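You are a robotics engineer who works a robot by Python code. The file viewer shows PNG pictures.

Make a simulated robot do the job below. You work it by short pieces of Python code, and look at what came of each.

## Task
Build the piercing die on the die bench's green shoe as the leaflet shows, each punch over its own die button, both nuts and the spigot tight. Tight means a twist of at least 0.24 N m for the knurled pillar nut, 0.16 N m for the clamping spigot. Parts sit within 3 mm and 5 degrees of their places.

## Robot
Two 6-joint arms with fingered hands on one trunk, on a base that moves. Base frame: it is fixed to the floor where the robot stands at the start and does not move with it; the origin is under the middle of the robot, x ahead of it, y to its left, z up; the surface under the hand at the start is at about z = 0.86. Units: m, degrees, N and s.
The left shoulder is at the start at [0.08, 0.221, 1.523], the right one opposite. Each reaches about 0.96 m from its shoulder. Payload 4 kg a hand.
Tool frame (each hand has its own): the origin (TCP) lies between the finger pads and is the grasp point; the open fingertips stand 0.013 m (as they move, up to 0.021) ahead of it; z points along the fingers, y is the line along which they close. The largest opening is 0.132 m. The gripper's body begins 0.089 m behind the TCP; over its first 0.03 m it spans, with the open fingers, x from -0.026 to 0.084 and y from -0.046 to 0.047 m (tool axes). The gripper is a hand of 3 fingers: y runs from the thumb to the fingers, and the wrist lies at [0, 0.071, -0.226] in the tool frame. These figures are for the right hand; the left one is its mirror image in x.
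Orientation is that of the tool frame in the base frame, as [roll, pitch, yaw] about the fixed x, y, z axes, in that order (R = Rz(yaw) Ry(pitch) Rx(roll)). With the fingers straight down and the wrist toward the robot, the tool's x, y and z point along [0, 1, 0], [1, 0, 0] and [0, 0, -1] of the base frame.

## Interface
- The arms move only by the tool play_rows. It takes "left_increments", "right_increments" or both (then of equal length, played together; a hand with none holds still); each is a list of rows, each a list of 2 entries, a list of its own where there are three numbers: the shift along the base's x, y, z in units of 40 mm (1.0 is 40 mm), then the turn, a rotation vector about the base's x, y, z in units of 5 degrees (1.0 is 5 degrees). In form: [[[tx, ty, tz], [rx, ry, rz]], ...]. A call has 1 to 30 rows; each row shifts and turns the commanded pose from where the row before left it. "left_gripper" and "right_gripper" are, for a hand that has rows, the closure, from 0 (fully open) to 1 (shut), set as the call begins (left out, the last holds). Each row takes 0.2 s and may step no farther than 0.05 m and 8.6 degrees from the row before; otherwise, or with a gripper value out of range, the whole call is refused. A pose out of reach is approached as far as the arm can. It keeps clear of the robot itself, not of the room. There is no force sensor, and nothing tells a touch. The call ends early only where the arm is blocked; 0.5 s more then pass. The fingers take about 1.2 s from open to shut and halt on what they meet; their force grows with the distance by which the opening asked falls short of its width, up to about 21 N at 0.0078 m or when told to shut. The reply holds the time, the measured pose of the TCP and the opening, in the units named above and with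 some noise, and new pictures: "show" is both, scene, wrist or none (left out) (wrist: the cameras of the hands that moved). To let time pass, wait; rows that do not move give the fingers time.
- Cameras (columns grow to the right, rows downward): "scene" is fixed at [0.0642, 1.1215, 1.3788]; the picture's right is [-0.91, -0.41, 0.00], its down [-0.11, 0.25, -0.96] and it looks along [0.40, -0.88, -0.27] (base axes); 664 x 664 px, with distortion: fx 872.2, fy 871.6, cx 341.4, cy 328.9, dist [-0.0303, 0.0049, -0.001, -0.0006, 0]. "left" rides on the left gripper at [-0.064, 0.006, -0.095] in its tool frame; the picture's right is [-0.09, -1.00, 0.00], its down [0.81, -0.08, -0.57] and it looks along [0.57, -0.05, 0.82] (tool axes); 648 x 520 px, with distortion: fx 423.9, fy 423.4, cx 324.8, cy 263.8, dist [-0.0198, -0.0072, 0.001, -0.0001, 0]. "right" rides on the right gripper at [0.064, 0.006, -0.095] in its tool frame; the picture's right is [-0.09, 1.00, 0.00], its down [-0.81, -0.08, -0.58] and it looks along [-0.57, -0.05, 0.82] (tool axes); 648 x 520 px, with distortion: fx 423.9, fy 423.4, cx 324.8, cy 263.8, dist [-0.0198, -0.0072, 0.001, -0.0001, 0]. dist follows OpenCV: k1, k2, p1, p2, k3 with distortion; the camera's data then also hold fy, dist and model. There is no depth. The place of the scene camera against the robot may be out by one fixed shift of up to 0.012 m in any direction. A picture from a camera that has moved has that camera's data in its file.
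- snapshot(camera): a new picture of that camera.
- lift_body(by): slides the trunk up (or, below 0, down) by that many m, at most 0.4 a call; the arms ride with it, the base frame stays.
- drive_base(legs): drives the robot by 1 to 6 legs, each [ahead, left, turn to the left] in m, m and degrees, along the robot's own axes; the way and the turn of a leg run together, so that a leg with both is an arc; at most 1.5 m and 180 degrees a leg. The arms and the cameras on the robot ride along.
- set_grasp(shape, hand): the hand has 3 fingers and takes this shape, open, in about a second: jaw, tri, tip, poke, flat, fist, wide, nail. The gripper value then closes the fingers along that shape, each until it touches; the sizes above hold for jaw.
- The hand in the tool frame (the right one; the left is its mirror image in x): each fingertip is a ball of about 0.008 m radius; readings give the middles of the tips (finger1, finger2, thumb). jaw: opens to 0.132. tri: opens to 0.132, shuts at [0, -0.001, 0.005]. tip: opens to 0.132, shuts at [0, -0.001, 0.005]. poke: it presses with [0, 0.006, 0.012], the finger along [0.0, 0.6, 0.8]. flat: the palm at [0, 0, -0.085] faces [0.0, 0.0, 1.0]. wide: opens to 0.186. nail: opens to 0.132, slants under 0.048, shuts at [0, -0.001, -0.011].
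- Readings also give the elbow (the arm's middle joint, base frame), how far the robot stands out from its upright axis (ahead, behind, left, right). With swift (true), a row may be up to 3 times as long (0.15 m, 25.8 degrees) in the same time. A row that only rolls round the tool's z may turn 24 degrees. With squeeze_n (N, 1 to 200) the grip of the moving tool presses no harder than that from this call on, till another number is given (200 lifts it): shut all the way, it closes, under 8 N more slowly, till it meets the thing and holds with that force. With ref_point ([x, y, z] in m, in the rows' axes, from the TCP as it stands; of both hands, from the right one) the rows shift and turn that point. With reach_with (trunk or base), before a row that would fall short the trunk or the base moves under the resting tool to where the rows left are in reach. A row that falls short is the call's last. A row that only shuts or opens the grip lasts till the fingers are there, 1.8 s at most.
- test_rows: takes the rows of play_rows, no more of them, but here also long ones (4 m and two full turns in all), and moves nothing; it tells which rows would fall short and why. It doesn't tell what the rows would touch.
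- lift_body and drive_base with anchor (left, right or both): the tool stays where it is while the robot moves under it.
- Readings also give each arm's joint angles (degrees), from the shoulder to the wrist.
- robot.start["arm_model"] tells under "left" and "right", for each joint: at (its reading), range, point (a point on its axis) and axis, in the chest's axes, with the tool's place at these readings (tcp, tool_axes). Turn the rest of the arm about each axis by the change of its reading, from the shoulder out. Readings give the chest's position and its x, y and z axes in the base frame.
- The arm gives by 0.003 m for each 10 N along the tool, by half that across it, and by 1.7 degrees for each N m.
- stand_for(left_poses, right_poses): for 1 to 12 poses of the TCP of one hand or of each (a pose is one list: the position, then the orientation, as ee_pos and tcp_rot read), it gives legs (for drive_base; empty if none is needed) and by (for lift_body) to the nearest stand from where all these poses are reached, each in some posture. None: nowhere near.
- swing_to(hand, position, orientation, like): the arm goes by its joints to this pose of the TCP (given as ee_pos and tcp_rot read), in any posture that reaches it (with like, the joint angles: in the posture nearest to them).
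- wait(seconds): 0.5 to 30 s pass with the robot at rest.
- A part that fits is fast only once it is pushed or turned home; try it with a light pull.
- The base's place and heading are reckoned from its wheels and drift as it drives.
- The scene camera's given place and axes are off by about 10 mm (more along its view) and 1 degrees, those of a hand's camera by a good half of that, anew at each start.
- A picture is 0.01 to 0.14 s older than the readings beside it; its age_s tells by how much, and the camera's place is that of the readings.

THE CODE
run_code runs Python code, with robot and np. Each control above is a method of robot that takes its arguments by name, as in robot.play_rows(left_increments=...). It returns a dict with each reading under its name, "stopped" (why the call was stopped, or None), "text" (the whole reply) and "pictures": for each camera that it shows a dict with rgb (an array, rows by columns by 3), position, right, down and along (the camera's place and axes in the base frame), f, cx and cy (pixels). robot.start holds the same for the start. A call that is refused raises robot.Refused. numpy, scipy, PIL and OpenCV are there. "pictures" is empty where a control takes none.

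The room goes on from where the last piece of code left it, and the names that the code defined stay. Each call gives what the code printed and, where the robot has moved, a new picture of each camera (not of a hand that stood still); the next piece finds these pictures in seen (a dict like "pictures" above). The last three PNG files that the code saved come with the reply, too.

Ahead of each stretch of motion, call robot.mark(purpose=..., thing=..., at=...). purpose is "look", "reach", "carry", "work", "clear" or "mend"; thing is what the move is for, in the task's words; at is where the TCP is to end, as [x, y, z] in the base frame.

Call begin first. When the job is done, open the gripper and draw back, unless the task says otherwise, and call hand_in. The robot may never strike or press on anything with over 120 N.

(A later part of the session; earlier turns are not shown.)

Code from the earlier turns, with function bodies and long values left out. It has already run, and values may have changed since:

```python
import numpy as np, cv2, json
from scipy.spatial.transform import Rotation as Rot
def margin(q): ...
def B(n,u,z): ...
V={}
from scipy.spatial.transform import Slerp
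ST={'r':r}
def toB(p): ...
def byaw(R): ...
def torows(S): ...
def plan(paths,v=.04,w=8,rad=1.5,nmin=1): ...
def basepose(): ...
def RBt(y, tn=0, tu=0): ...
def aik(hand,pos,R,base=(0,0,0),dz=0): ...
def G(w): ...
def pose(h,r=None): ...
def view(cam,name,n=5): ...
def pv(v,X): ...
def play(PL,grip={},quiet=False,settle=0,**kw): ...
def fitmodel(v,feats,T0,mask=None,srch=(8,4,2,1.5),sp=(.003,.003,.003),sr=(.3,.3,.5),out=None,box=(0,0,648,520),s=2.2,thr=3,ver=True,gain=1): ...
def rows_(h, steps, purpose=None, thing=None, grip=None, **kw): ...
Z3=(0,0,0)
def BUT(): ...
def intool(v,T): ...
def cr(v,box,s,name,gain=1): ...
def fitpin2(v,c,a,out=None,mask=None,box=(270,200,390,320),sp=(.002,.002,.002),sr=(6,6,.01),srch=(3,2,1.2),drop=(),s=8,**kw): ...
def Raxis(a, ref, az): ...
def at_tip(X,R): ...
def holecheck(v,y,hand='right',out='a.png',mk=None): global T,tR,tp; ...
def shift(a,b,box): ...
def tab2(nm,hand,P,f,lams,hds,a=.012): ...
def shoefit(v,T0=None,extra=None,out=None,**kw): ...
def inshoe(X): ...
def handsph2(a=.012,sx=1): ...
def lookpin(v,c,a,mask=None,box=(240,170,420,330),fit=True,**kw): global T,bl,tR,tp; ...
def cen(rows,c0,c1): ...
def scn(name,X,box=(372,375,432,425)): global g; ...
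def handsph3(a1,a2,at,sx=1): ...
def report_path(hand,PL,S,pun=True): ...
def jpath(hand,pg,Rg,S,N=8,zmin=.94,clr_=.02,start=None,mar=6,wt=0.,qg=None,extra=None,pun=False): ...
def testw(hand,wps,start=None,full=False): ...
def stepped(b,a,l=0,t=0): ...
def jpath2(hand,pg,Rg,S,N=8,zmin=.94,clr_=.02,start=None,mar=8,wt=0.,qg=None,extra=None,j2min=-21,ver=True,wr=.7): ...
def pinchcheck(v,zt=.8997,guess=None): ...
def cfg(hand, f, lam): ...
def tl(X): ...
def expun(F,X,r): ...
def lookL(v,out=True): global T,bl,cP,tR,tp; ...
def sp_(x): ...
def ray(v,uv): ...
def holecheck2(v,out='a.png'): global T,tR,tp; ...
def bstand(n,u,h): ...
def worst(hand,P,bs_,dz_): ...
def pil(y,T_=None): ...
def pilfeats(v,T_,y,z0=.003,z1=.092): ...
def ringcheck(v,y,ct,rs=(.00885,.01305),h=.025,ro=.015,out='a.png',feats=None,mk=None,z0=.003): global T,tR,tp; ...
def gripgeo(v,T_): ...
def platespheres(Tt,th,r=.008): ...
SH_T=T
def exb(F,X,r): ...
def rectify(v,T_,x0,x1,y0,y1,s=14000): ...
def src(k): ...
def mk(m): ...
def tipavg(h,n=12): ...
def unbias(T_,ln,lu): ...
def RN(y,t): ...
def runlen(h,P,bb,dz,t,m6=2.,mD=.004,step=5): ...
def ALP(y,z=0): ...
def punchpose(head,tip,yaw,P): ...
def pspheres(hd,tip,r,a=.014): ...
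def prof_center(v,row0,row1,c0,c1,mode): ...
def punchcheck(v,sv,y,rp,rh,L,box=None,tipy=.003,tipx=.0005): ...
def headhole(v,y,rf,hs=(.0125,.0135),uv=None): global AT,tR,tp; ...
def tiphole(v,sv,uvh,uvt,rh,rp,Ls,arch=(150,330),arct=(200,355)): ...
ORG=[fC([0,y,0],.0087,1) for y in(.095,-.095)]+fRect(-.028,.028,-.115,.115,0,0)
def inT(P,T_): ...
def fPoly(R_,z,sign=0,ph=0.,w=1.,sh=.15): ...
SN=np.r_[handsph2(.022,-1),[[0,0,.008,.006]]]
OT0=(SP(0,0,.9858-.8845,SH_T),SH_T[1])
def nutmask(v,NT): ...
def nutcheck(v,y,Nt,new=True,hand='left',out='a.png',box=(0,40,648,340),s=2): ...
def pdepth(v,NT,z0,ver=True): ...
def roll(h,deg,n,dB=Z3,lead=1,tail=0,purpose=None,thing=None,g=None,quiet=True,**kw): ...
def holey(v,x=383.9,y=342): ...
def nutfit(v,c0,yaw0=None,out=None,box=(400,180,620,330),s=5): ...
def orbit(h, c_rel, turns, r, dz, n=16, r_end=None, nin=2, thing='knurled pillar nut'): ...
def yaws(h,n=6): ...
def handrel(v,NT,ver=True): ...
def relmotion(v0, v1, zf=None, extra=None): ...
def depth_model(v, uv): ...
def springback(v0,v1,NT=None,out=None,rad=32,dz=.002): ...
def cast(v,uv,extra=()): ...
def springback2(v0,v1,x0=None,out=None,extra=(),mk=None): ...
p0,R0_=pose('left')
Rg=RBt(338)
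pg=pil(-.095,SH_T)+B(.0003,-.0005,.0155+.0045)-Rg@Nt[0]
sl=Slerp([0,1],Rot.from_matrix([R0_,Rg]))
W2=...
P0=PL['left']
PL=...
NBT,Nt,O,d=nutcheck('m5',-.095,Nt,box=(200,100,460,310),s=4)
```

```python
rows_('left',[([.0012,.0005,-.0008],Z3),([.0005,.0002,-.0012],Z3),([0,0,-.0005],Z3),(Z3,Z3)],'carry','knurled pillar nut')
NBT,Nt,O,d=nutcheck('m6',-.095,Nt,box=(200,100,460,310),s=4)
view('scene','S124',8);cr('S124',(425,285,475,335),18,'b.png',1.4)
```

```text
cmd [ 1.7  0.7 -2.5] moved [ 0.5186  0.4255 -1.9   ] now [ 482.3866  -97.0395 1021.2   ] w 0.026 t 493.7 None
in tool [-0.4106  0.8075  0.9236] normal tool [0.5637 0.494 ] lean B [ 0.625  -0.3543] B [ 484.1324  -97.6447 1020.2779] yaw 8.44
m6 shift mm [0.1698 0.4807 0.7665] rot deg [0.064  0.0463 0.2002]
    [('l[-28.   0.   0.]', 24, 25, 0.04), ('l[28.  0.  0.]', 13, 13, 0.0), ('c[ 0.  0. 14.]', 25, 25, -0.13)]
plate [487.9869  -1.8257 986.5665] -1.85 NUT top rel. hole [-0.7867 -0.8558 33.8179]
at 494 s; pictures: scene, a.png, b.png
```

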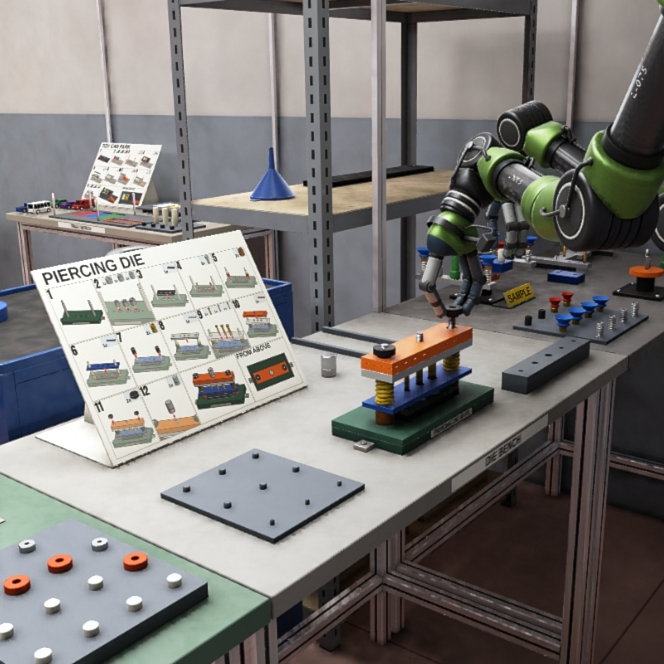

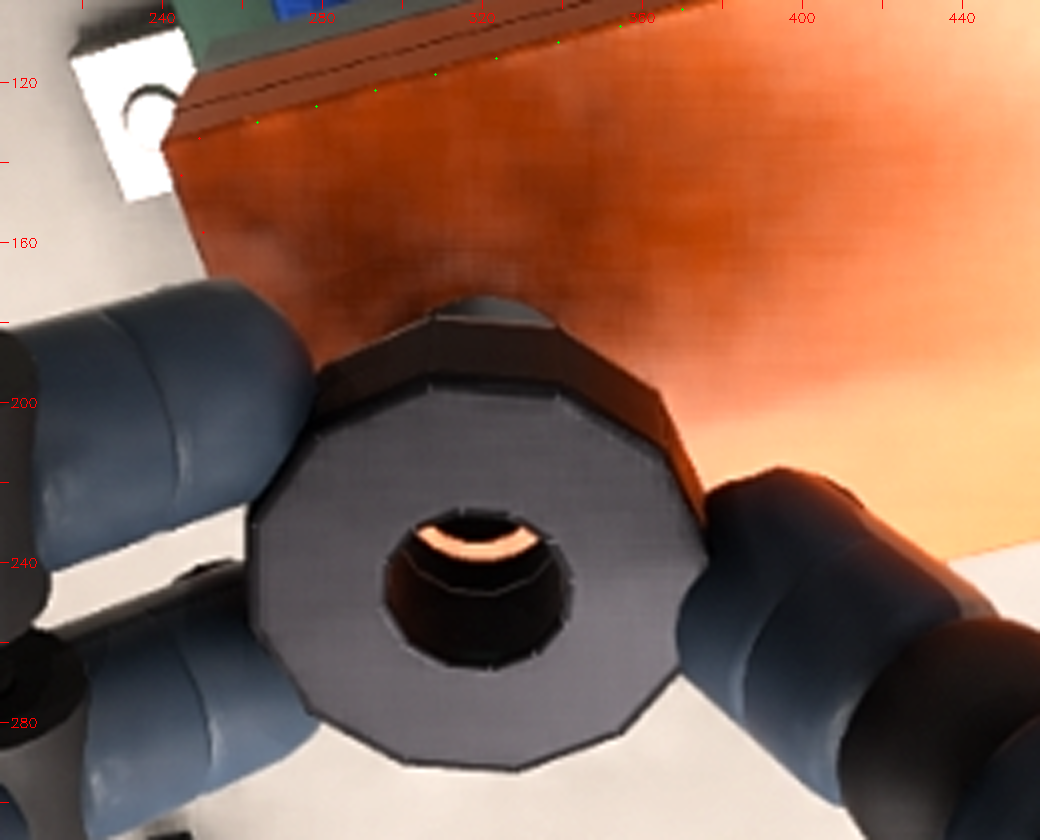

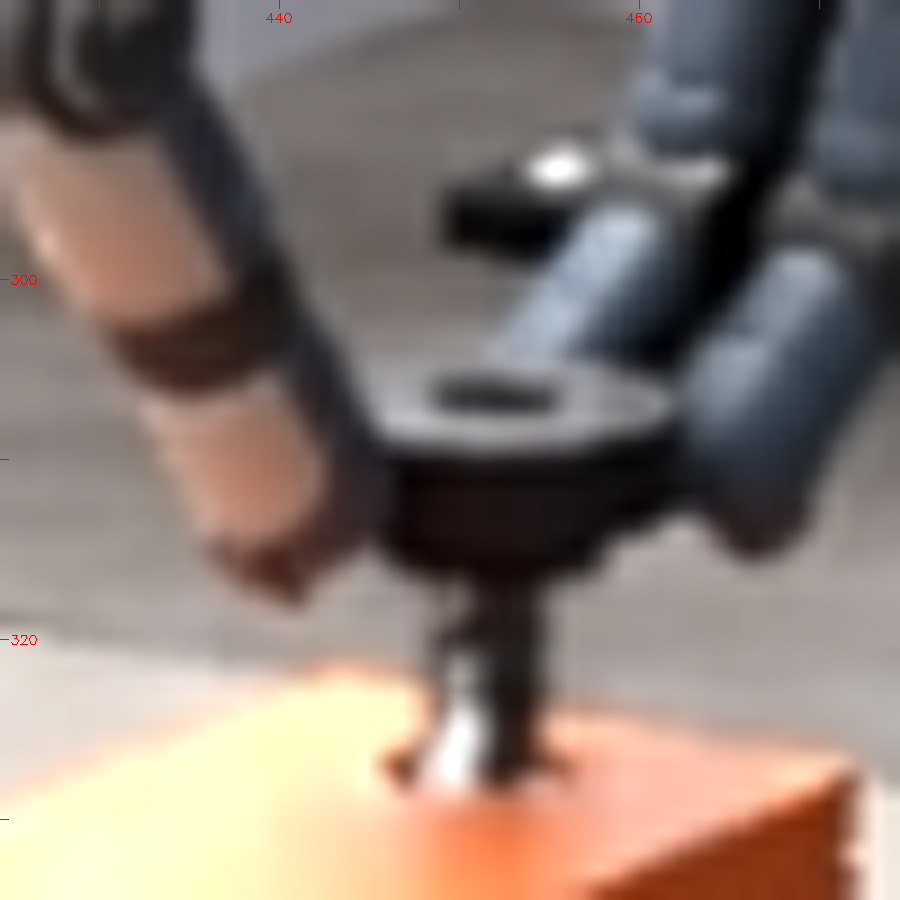

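```python
rows_('left',[([.0002,.0001,-.0015],Z3),([0,0,-.002],Z3),([0,0,-.003],Z3),([0,0,-.003],Z3),([0,0,-.0025],Z3),([0,0,-.002],Z3),(Z3,Z3)],'carry','knurled pillar nut')
NBT,Nt,O,d=nutcheck('m7',-.095,Nt,box=(200,100,460,310),s=4);dp=pdepth('m7',NBT,-.003)
view('scene','S125',8);cr('S125',(425,285,475,335),18,'b.png',1.4)
b,dz_=basepose();p0,R0_=pose('left')
for y in (256,252,248,244): print(y,aik('left',p0,RBt(y),b,dz_).round(1))
```

```text
cmd [  0.2   0.1 -14. ] moved [  1.6443  -1.3697 -12.2   ] now [ 484.0309  -98.4092 1009.    ] w 0.0258 t 495.2 None
in tool [-0.3752  1.1595  0.7537] normal tool [0.3324 0.1227] lean B [0.5192 0.1154] B [ 483.6441  -97.7442 1007.8966] yaw 8.16
m7 shift mm [-0.9709  0.9365  1.048 ] rot deg [-0.0055  0.0115  0.0975]
    [('l[-28.   0.   0.]', 22, 23, 0.03), ('l[28.  0.  0.]', 11, 11, 0.03), ('c[ 0.  0. 14.]', 7, 7, -0.02)]
plate [486.8632  -1.3293 986.848 ] -1.95 NUT top rel. hole [ 0.0635 -1.4706 21.0393]
pillar top rel nut top [-0.108  -0.0564 -3.0211]
256 [ -45.9   12.5    0.    92.8  -13.9  -67.9 -158.9]
252 [ -45.4   12.3    0.    93.1  -10.9  -67.  -163.6]
248 [ -44.8   12.1    0.    93.3   -7.7  -66.4 -168.4]
244 [ -44.1   12.     0.    93.5   -4.5  -65.9 -173.2]
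at 495 s; pictures: scene, left, a.png, b.png
```

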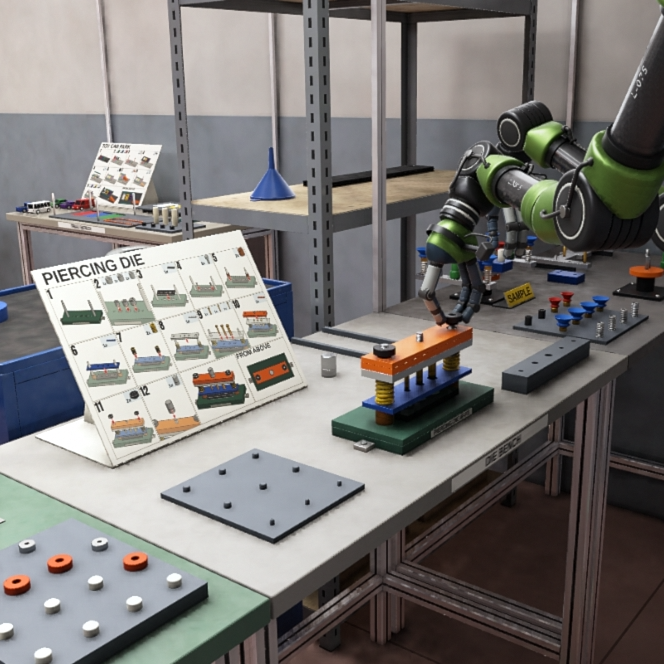

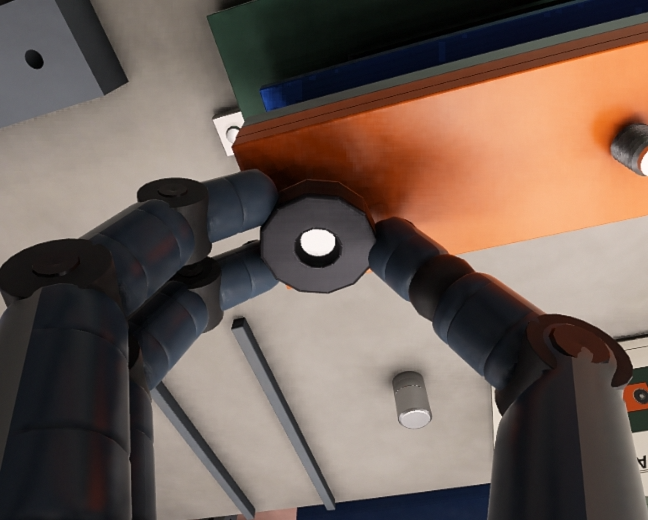

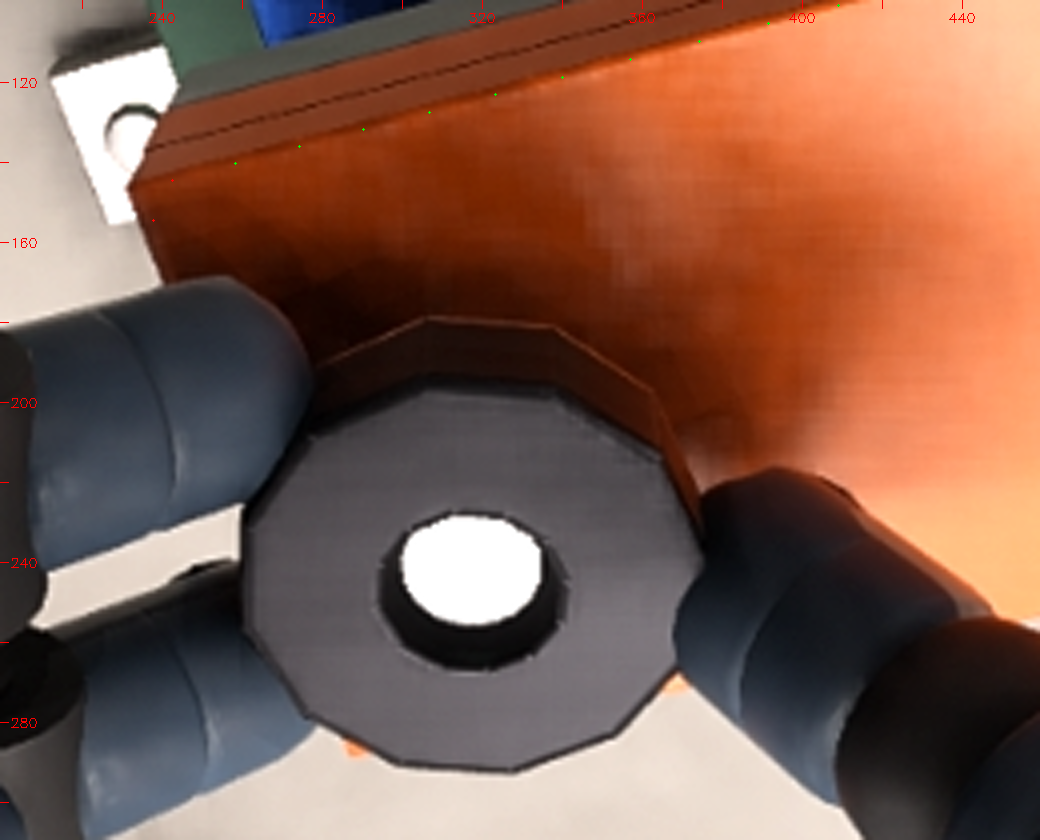

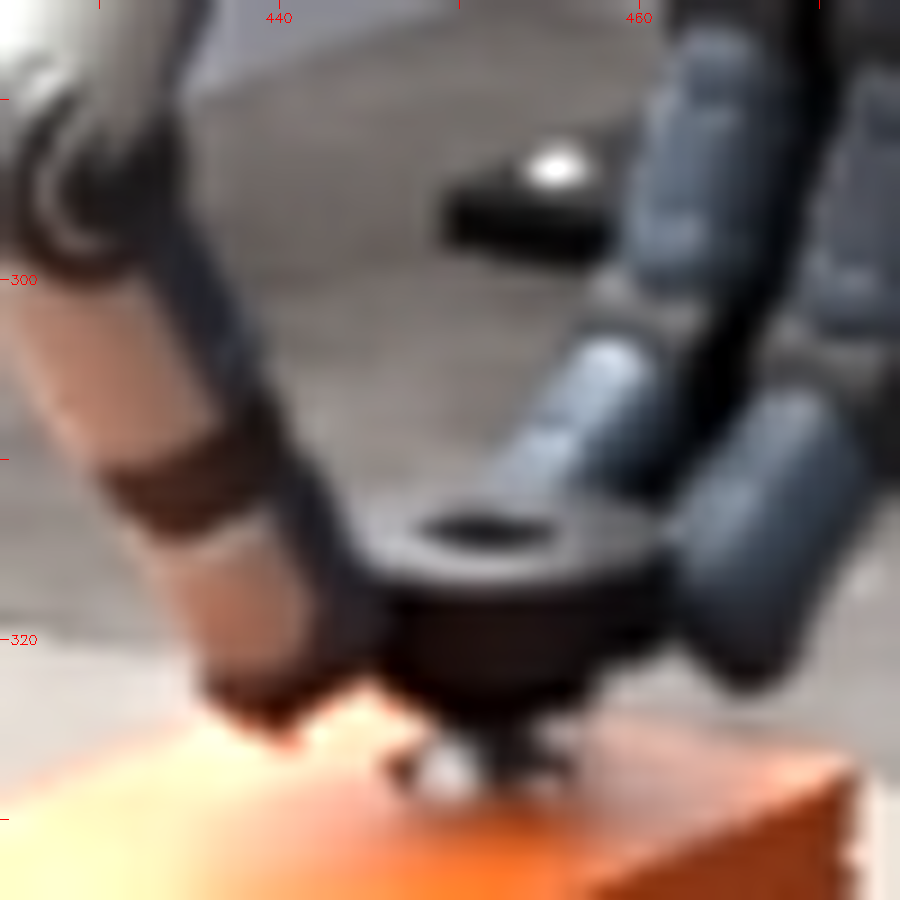

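```python
roll('left',-87,6,dB=[0,0,-.0004],lead=0,purpose='work',thing='knurled pillar nut') if False else None
rw=[[[0,0,0],[0,0,-87/6/5]]]*6;t=robot.test_rows(left_increments=rw)['text'];print(t[:60])
assert 'every row is in reach' in t
roll('left',-87,6,lead=0,purpose='work',thing='knurled pillar nut')
view('left','m8',3);NBT=nutfit('m8',NBT[0],None);dp=pdepth('m8',NBT,-.0026)
p0,R0_=pose('left');ax=p0+R0_@np.array([-.0003,.0008,0])
Rg=RBt(270);pg=ax+Rg@np.array([0,.075-.029,0]);pg[2]=p0[2]-.0005
b,dz_=basepose()
print([round(margin(aik('left',ax+Rg@np.array([0,.075,0])+B(.023*np.cos(np.radians(a)),.023*np.sin(np.radians(a)),0),Rg,b,dz_))) for a in range(0,360,45)])
dd=toB(pg-p0);dy=270-byaw(R0_)%360
st=[(dd*k,[0,0,dy*j]) for k,j in zip([0.01,.07,.17,.25,.25,.17,.08],[.02,.08,.18,.24,.24,.16,.08])]
print(dd,dy,robot.test_rows(left_increments=[[list(map(float,B(*d)/.04)),list(map(float,B(*a)/5))] for d,a in st])['text'][:60])
cr('m8',(250,170,390,300),7,'a.png',2)
```

```text
every row is in reach
left fingertips at the last pose, as n
-87: yaw 251.1 [ 482.9  -98.5 1006.9] w 0.0257 j6,7 [-66.3, -164.6] dt 1.9 None
m8 nut B [ 482.8  -97.2 1007.5] yaw 16.1 tool [-1.2  0.5 -0.6] score 45
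pillar top rel nut top [-0.1254  0.0248 -2.2827]
[32, 31, 31, 33, 35, 36, 36, 34]
[-0.0467  0.0005 -0.0005] 18.918717802804053 every row is in reach
left fingertips at the last pose, as n
at 497 s; pictures: scene, left, a.png
```

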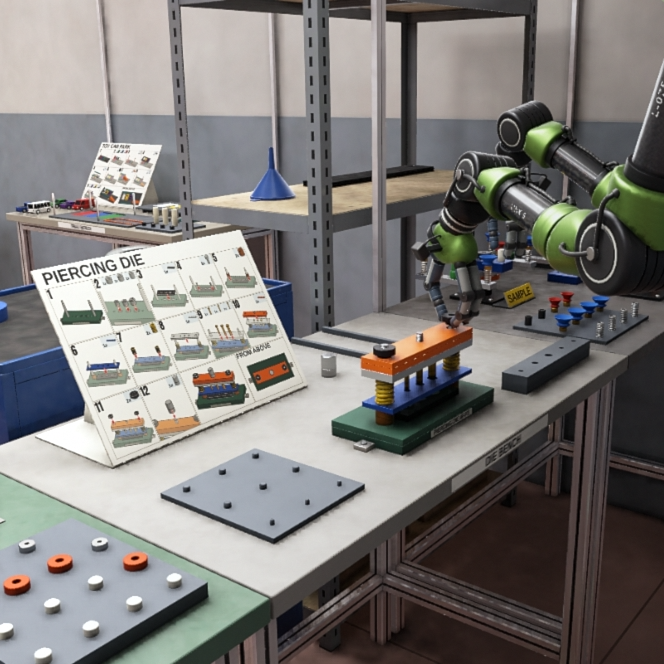

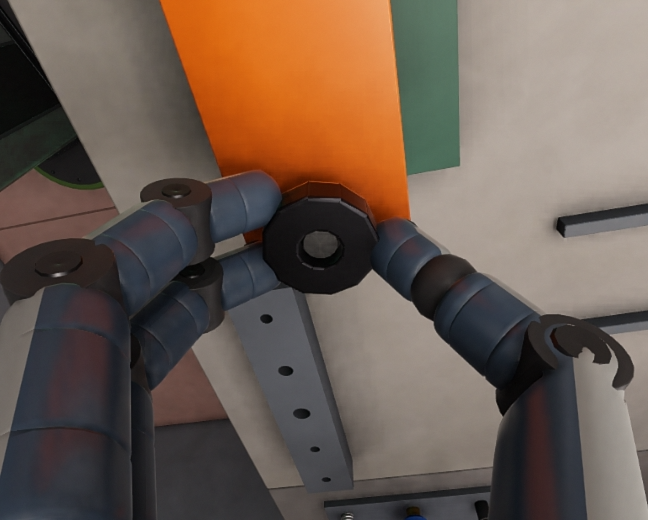

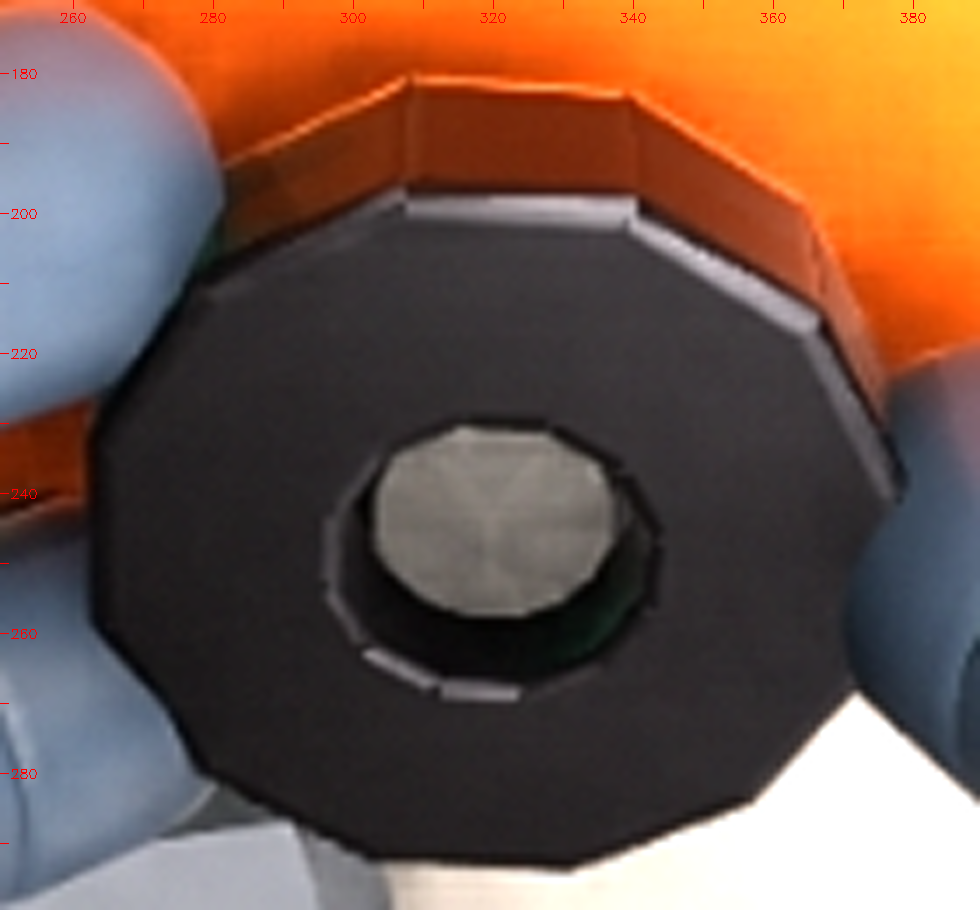

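```python
rows_('left',st,'work','knurled pillar nut',grip=0)
view('left','m9',4);NBT=nutfit('m9',B(.4828,-.0975,1.0075),None,out='a.png');dp=pdepth('m9',NBT,-.0026)
O=fitmodel('m9',ORG,(OT0[0]+B(.001,.001,0),OT0[1]),nutmask('m9',NBT),srch=(8,4,2,1.5),sp=(.003,.003,.002),sr=(.3,.3,.7),ver=False)
print(O[1].T@(NBT[0]-O[0])*1000,'hole in tool',intool('m9',(O[0]+O[1]@[0,-.095,0],O[1]))[0]*1000,ST['r']['left_fingertips'])
```

```text
cmd [-46.6595   0.5432  -0.5   ] moved [-45.5739   3.7975  -1.7   ] now [ 437.6813  -95.7109 1006.8   ] w 0.1318 t 498.9 None
m9 nut B [ 482.3  -98.1 1008.2] yaw 15.6 tool [  1.5 -45.2  -2.9] score 28
pillar top rel nut top [-0.2847 -0.0956 -2.6724]
[ -0.3478 -94.6986  21.9606] hole in tool [  1.7786 -45.7128  19.0714] [[-0.0119, 0.073, 0.0049], [0.0117, 0.074, 0.0048], [0.0002, -0.0747, 0.0042]]
at 499 s; pictures: scene, left, a.png
```

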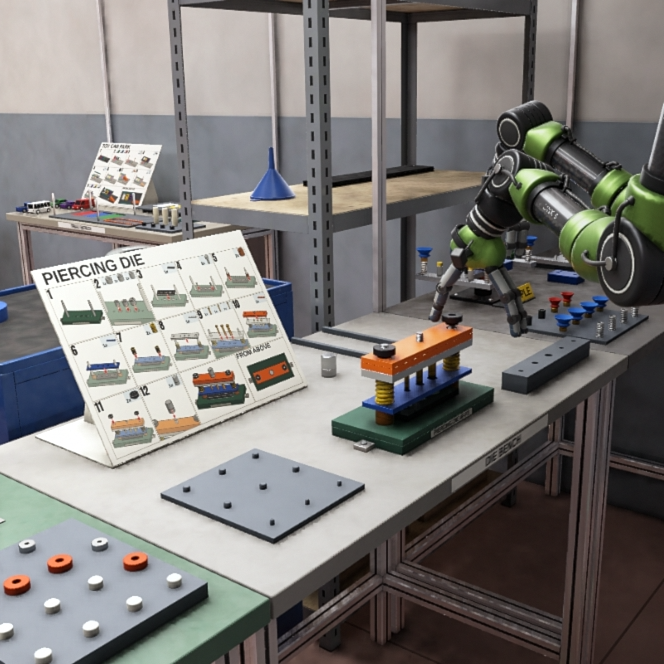

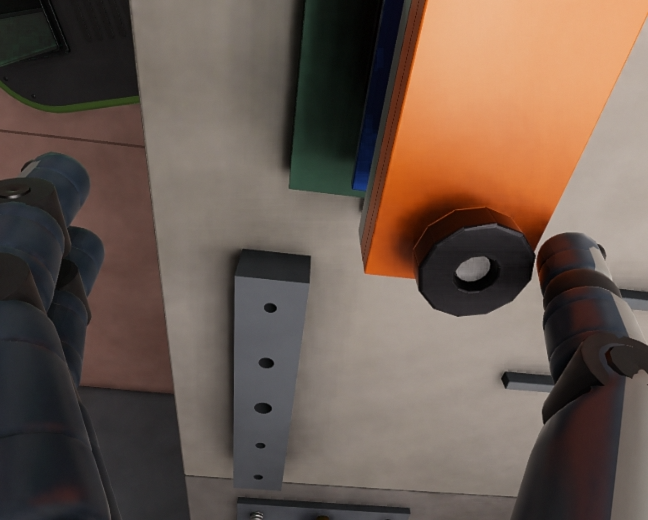

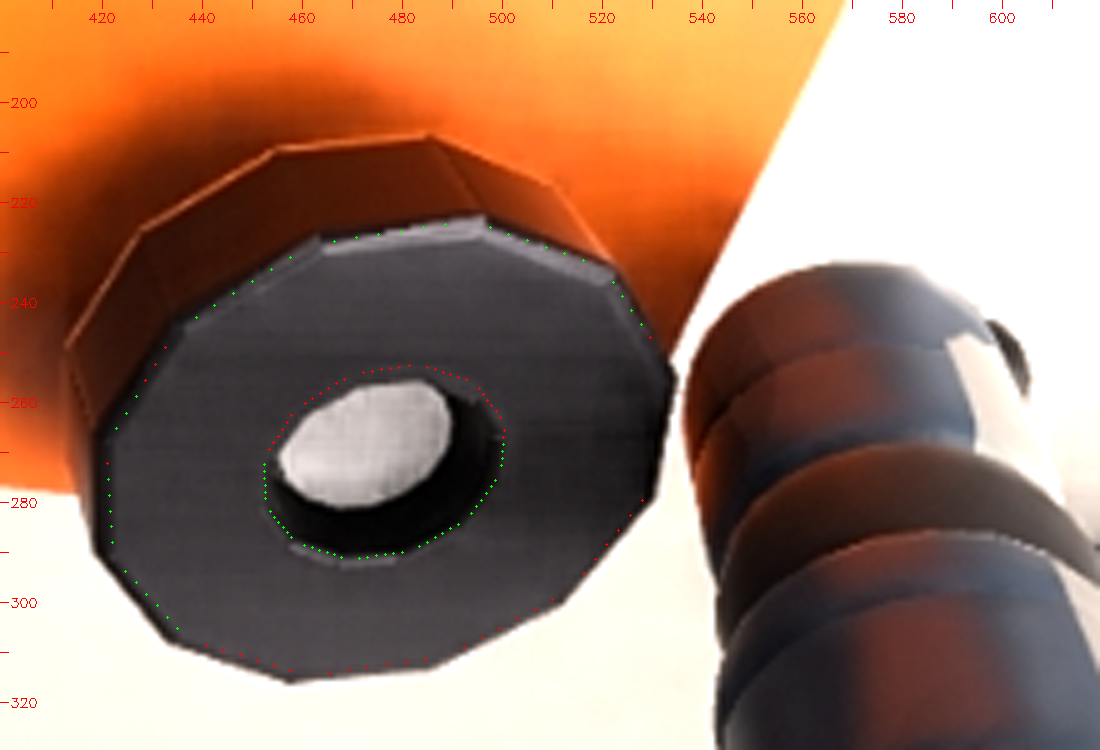

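```python
tp,tR=V['m9']['tt'];crel=toB(tR@(np.array([0,-.0752,0])-np.array([.0021,-.0455,0])));print(crel*1000)
crel=orbit('left',crel,2,.020,-.0012,n=15)
view('left','m10',4);print(ST['r']['left_fingertips'])
NBT=nutfit('m10',B(.4825,-.0982,1.005),out='a.png');dp=pdepth('m10',NBT,.000)
view('scene','S126',8);cr('S126',(420,290,480,340),16,'b.png',1.4)
```

```text
[29.7056  2.0093 -0.2007]
cmd [-9.7512 -0.6596 -1.2   ] moved [-9.0731  1.1176 -0.4   ] now [ 428.6082  -94.5932 1006.4   ] w 0.1318 t 505.6 None
[[-0.0119, 0.073, 0.0049], [0.0117, 0.074, 0.0048], [-0.0002, -0.0787, 0.0029]]
m10 nut B [ 483.8  -97.9 1005.5] yaw 29.3 tool [  2.9 -55.   -0.2] score 31
pillar top rel nut top [-0.2566 -0.1025 -0.1763]
at 506 s; pictures: scene, left, a.png, b.png
```

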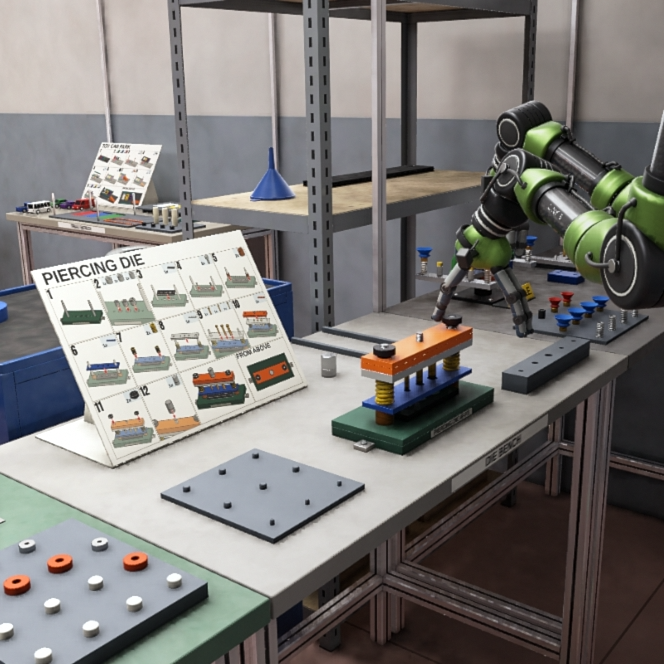

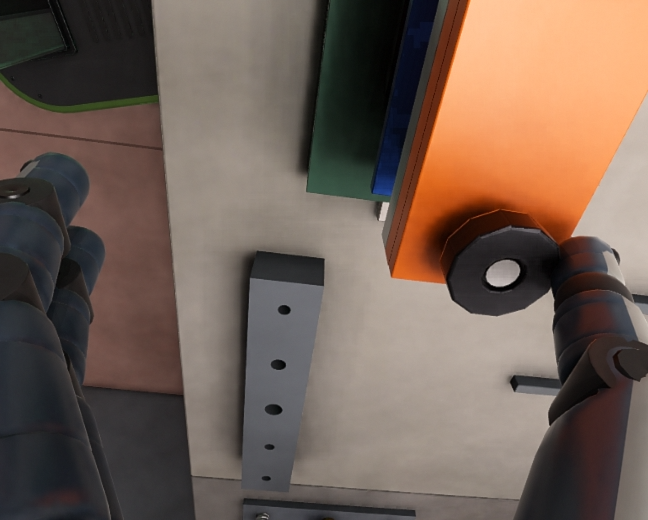

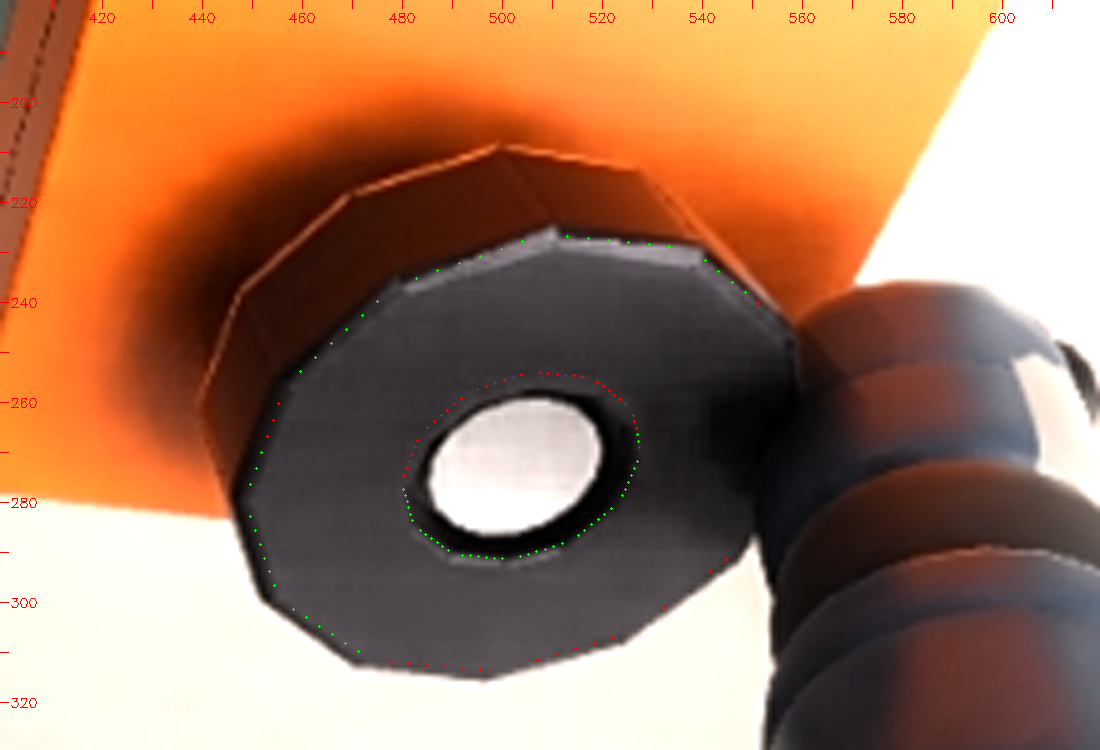

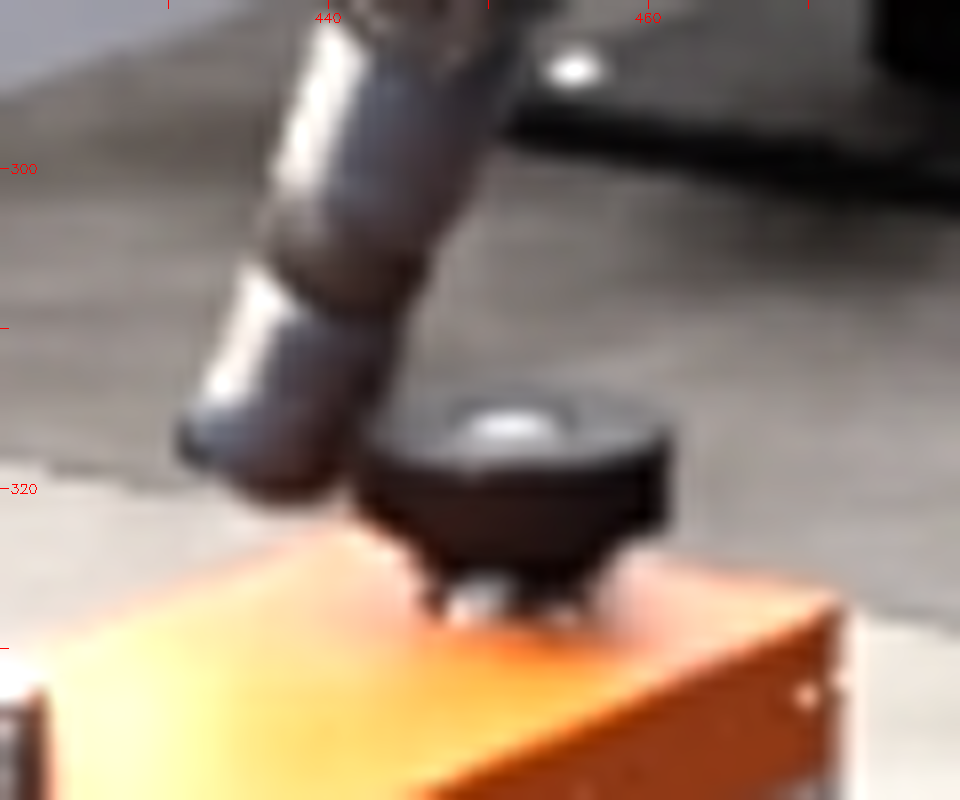

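```python
crel=orbit('left',crel,2,.020,-.0025,n=15)
view('left','m11',4);print(ST['r']['left_fingertips'])
NBT=nutfit('m11',B(.483,-.0982,1.003),out='a.png');dp=pdepth('m11',NBT,.0027)
view('scene','S127',8);cr('S127',(420,290,480,340),16,'b.png',1.4)
```

```text
cmd [-0.   0.  -2.5] moved [-0.2971 -1.4006 -0.9   ] now [ 428.3111  -95.9938 1005.5   ] w 0.1307 t 512.3 None
[[-0.0119, 0.073, 0.0049], [0.0117, 0.074, 0.0048], [0.0003, -0.0777, 0.0023]]
m11 nut B [ 484.7  -96.2 1003.2] yaw 16.3 tool [  1.9 -55.5   0.6] score 31
pillar top rel nut top [-0.2199 -0.0052  2.5648]
at 512 s; pictures: scene, a.png, b.png
```

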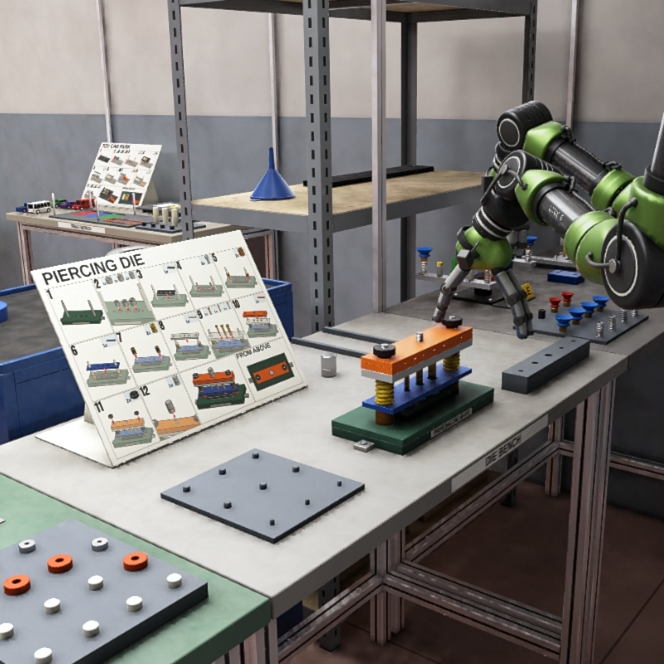

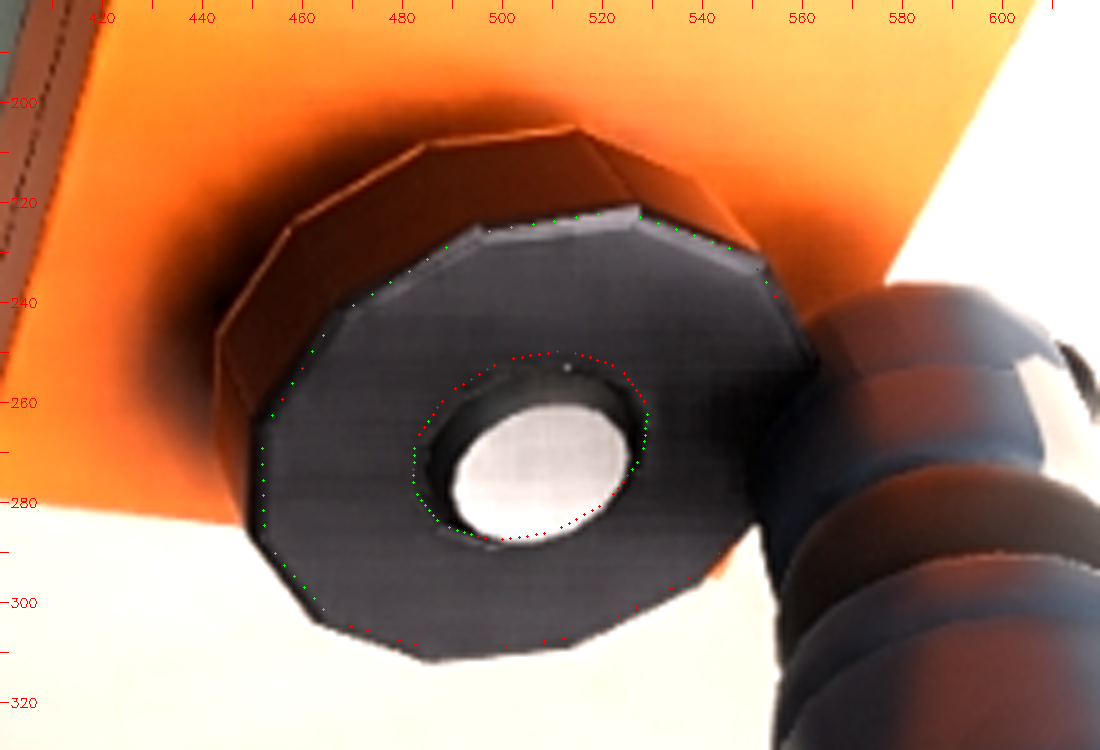

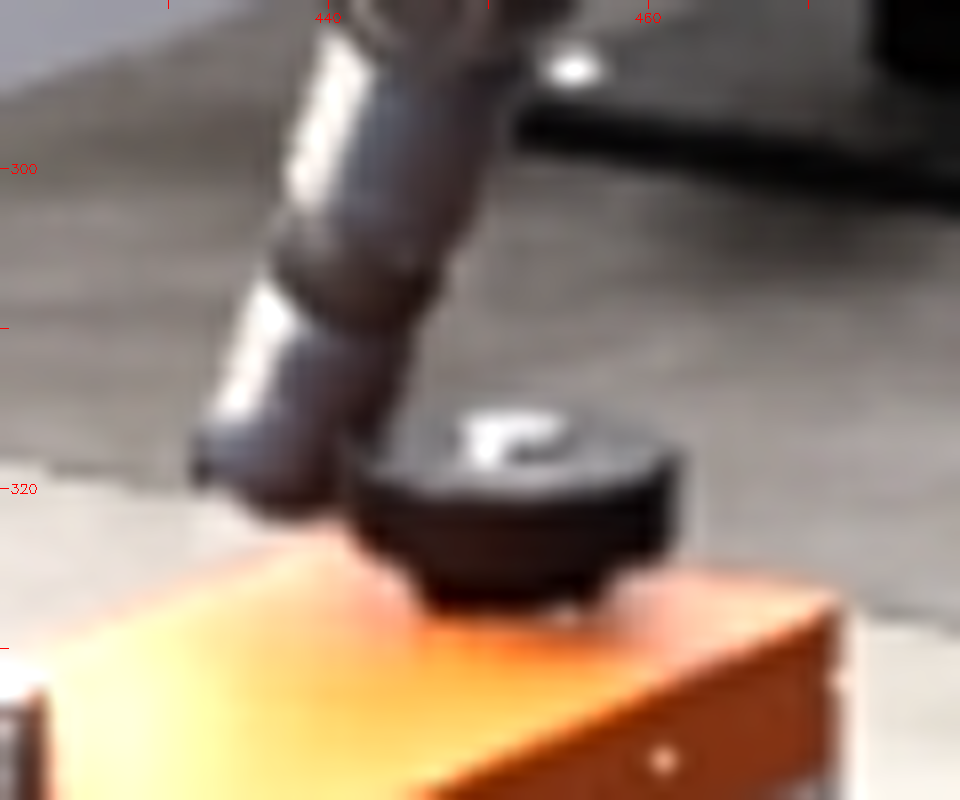

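```python
crel=orbit('left',crel,17/15,.0187,-.0006,n=15,r_end=.034)
view('left','m12',4);print(ST['r']['left_fingertips'])
tp,tR=V['m12']['tt'];c0=B(.4835,-.0975,1.0012);print(pv('m12',c0[None]))
NBT=nutfit('m12',c0,out='a.png',box=(380,110,600,280));dp=pdepth('m12',NBT,.004)
view('scene','S128',8);cr('S128',(420,290,480,340),16,'b.png',1.4)
```

```text
cmd [  4.4493 -25.0237  -0.6   ] moved [  2.9855 -25.7792  -3.8   ] now [ 431.2966 -121.773  1001.7   ] w 0.1316 t 516.4 None
[[-0.0119, 0.073, 0.0049], [0.0117, 0.074, 0.0048], [0.0007, -0.0749, 0.0047]]
[[525.0284 188.777 ]]
m12 nut B [ 484.5  -98.3 1000.6] yaw 5.4 tool [-23.5 -52.6   0.7] score 45
pillar top rel nut top [-0.2     0.0378  4.0174]
at 516 s; pictures: scene, left, a.png, b.png
```

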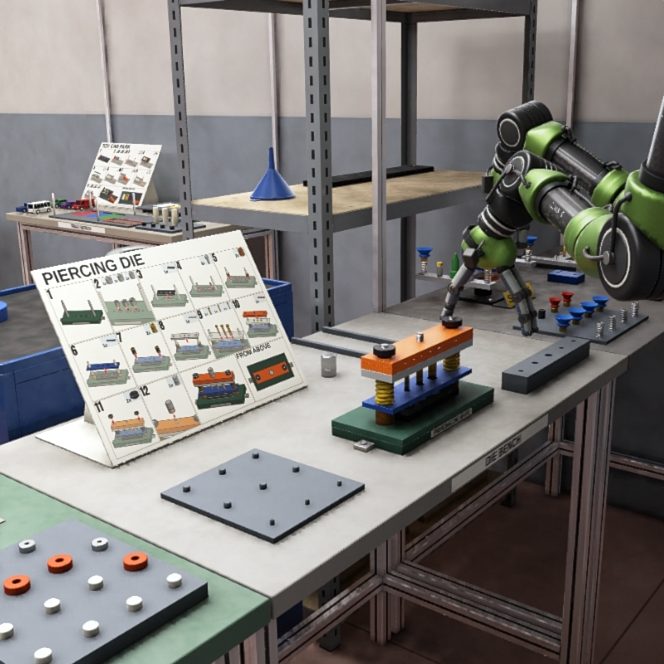

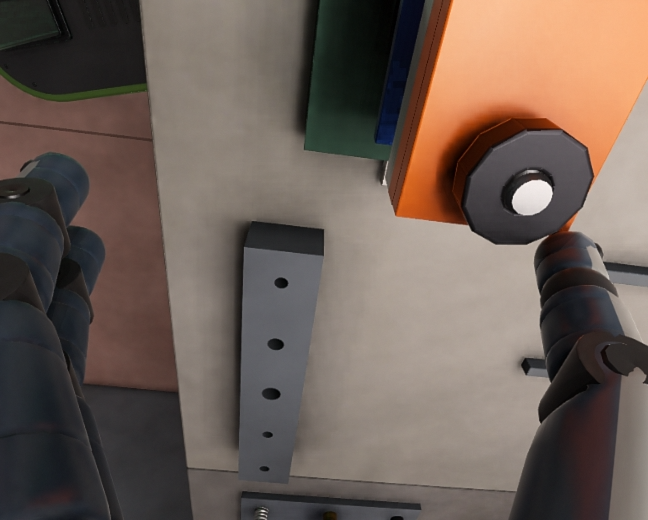

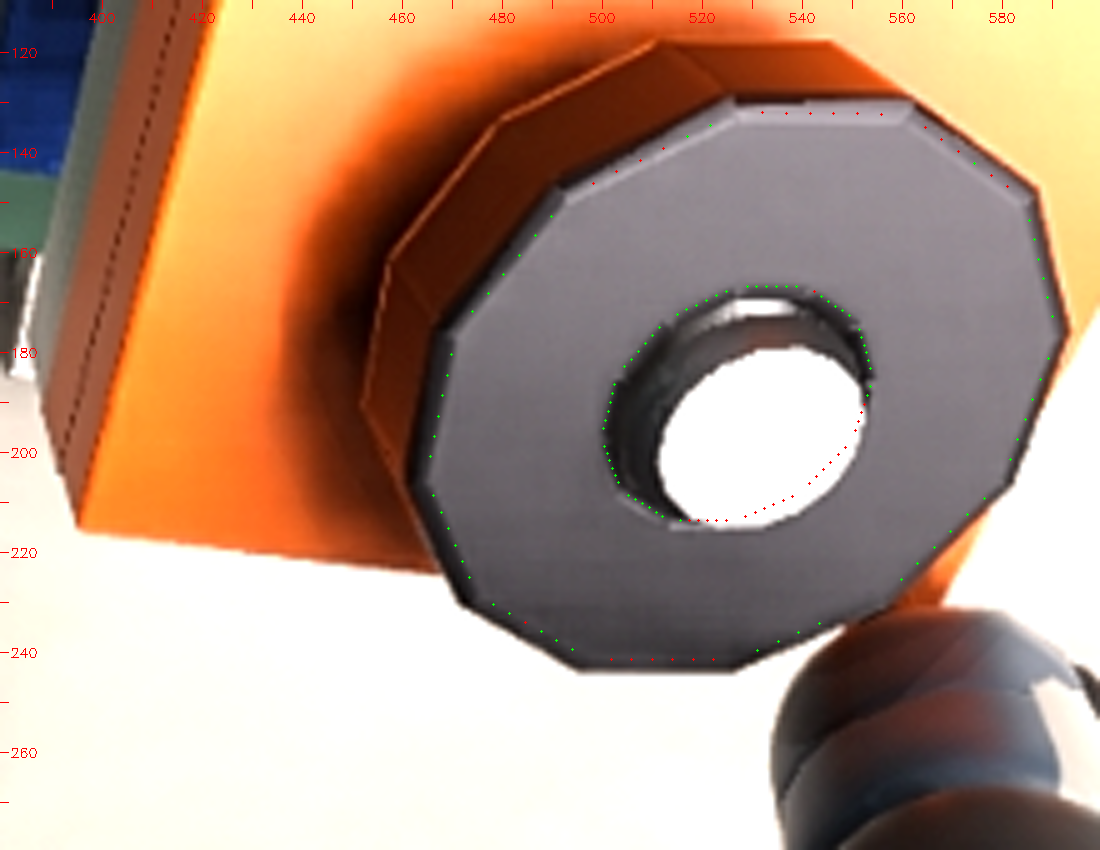

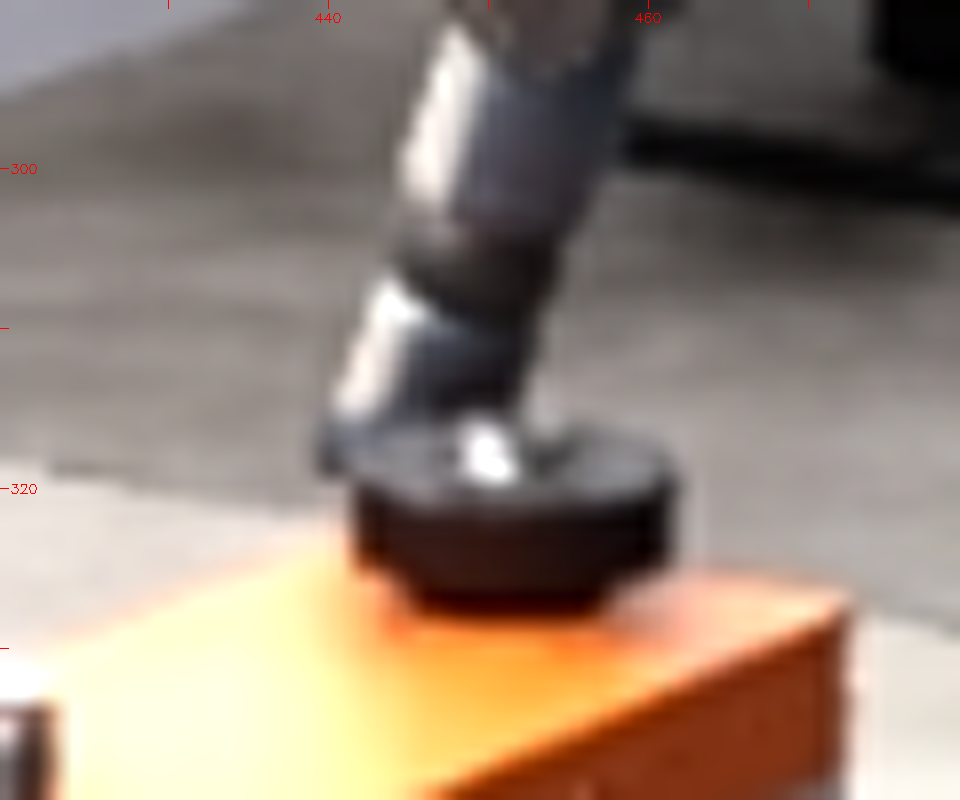

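```python
p0,R0_=V['m12']['tt'];Rg=RBt(336);pg=NBT[0]-Rg@np.array([0,.001,.0016])+B(-.0012,0,0)
dd=toB(pg-p0);dy=336-byaw(R0_)%360;print(dd*1000,dy)
d1=np.array([.030,.010,.005])
rows_('left',[(d1*[.4,.2,.5],[0,0,4]),(d1*[.6,.8,.5],[0,0,8])],'reach','knurled pillar nut')
d2=dd-d1;dy2=dy-12
fx=np.array([.3,.3,.2,.12,.08,0,0]);zz=np.array([.002,.001,0,0,-.002,-.003,0]);zz[-1]=d2[2]-zz.sum()
st=[([d2[0]*k,d2[1]*k,z],[0,0,dy2*j]) for k,z,j in zip(fx,zz,[.15,.155,.155,.155,.155,.14,.09])]+[(Z3,Z3)]
rows_('left',st,'reach','knurled pillar nut',grip=G(.041),squeeze_n=200)
view('left','m13',4);NBT=nutfit('m13',NBT[0],5.4,out='a.png',box=(200,150,460,330),s=4);pdepth('m13',NBT,.0042);gripgeo('m13',NBT)
```

```text
[51.8229 24.2917  0.2853] 66.1236293311149
cmd [30. 10.  5.] moved [29.7687  7.9939  8.2   ] now [ 461.0654 -113.7791 1009.9   ] w 0.1316 t 517.4 None
cmd [21.8229 14.2917 -4.7147] moved [21.3034 15.9152 -5.5   ] now [ 482.3688  -97.8639 1004.4   ] w 0.0396 t 519.6 None
m13 nut B [484.8 -98.7 999.7] yaw 4.9 tool [1.4 0.1 4.1] score 63
pillar top rel nut top [-0.1619  0.0016  4.0418]
ball 0 [-12.   27.5   5.4] r 8.0
ball 1 [12.  28.9  7.4] r 8.0
ball 2 [  0.  -30.    5.5] r 9.0
m13 balls in plate frame [[-25.0, -17.5, -1.3], [-4.7, -30.4, -3.0], [13.3, 27.0, -1.6]]
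at 520 s; pictures: scene, left, a.png
```

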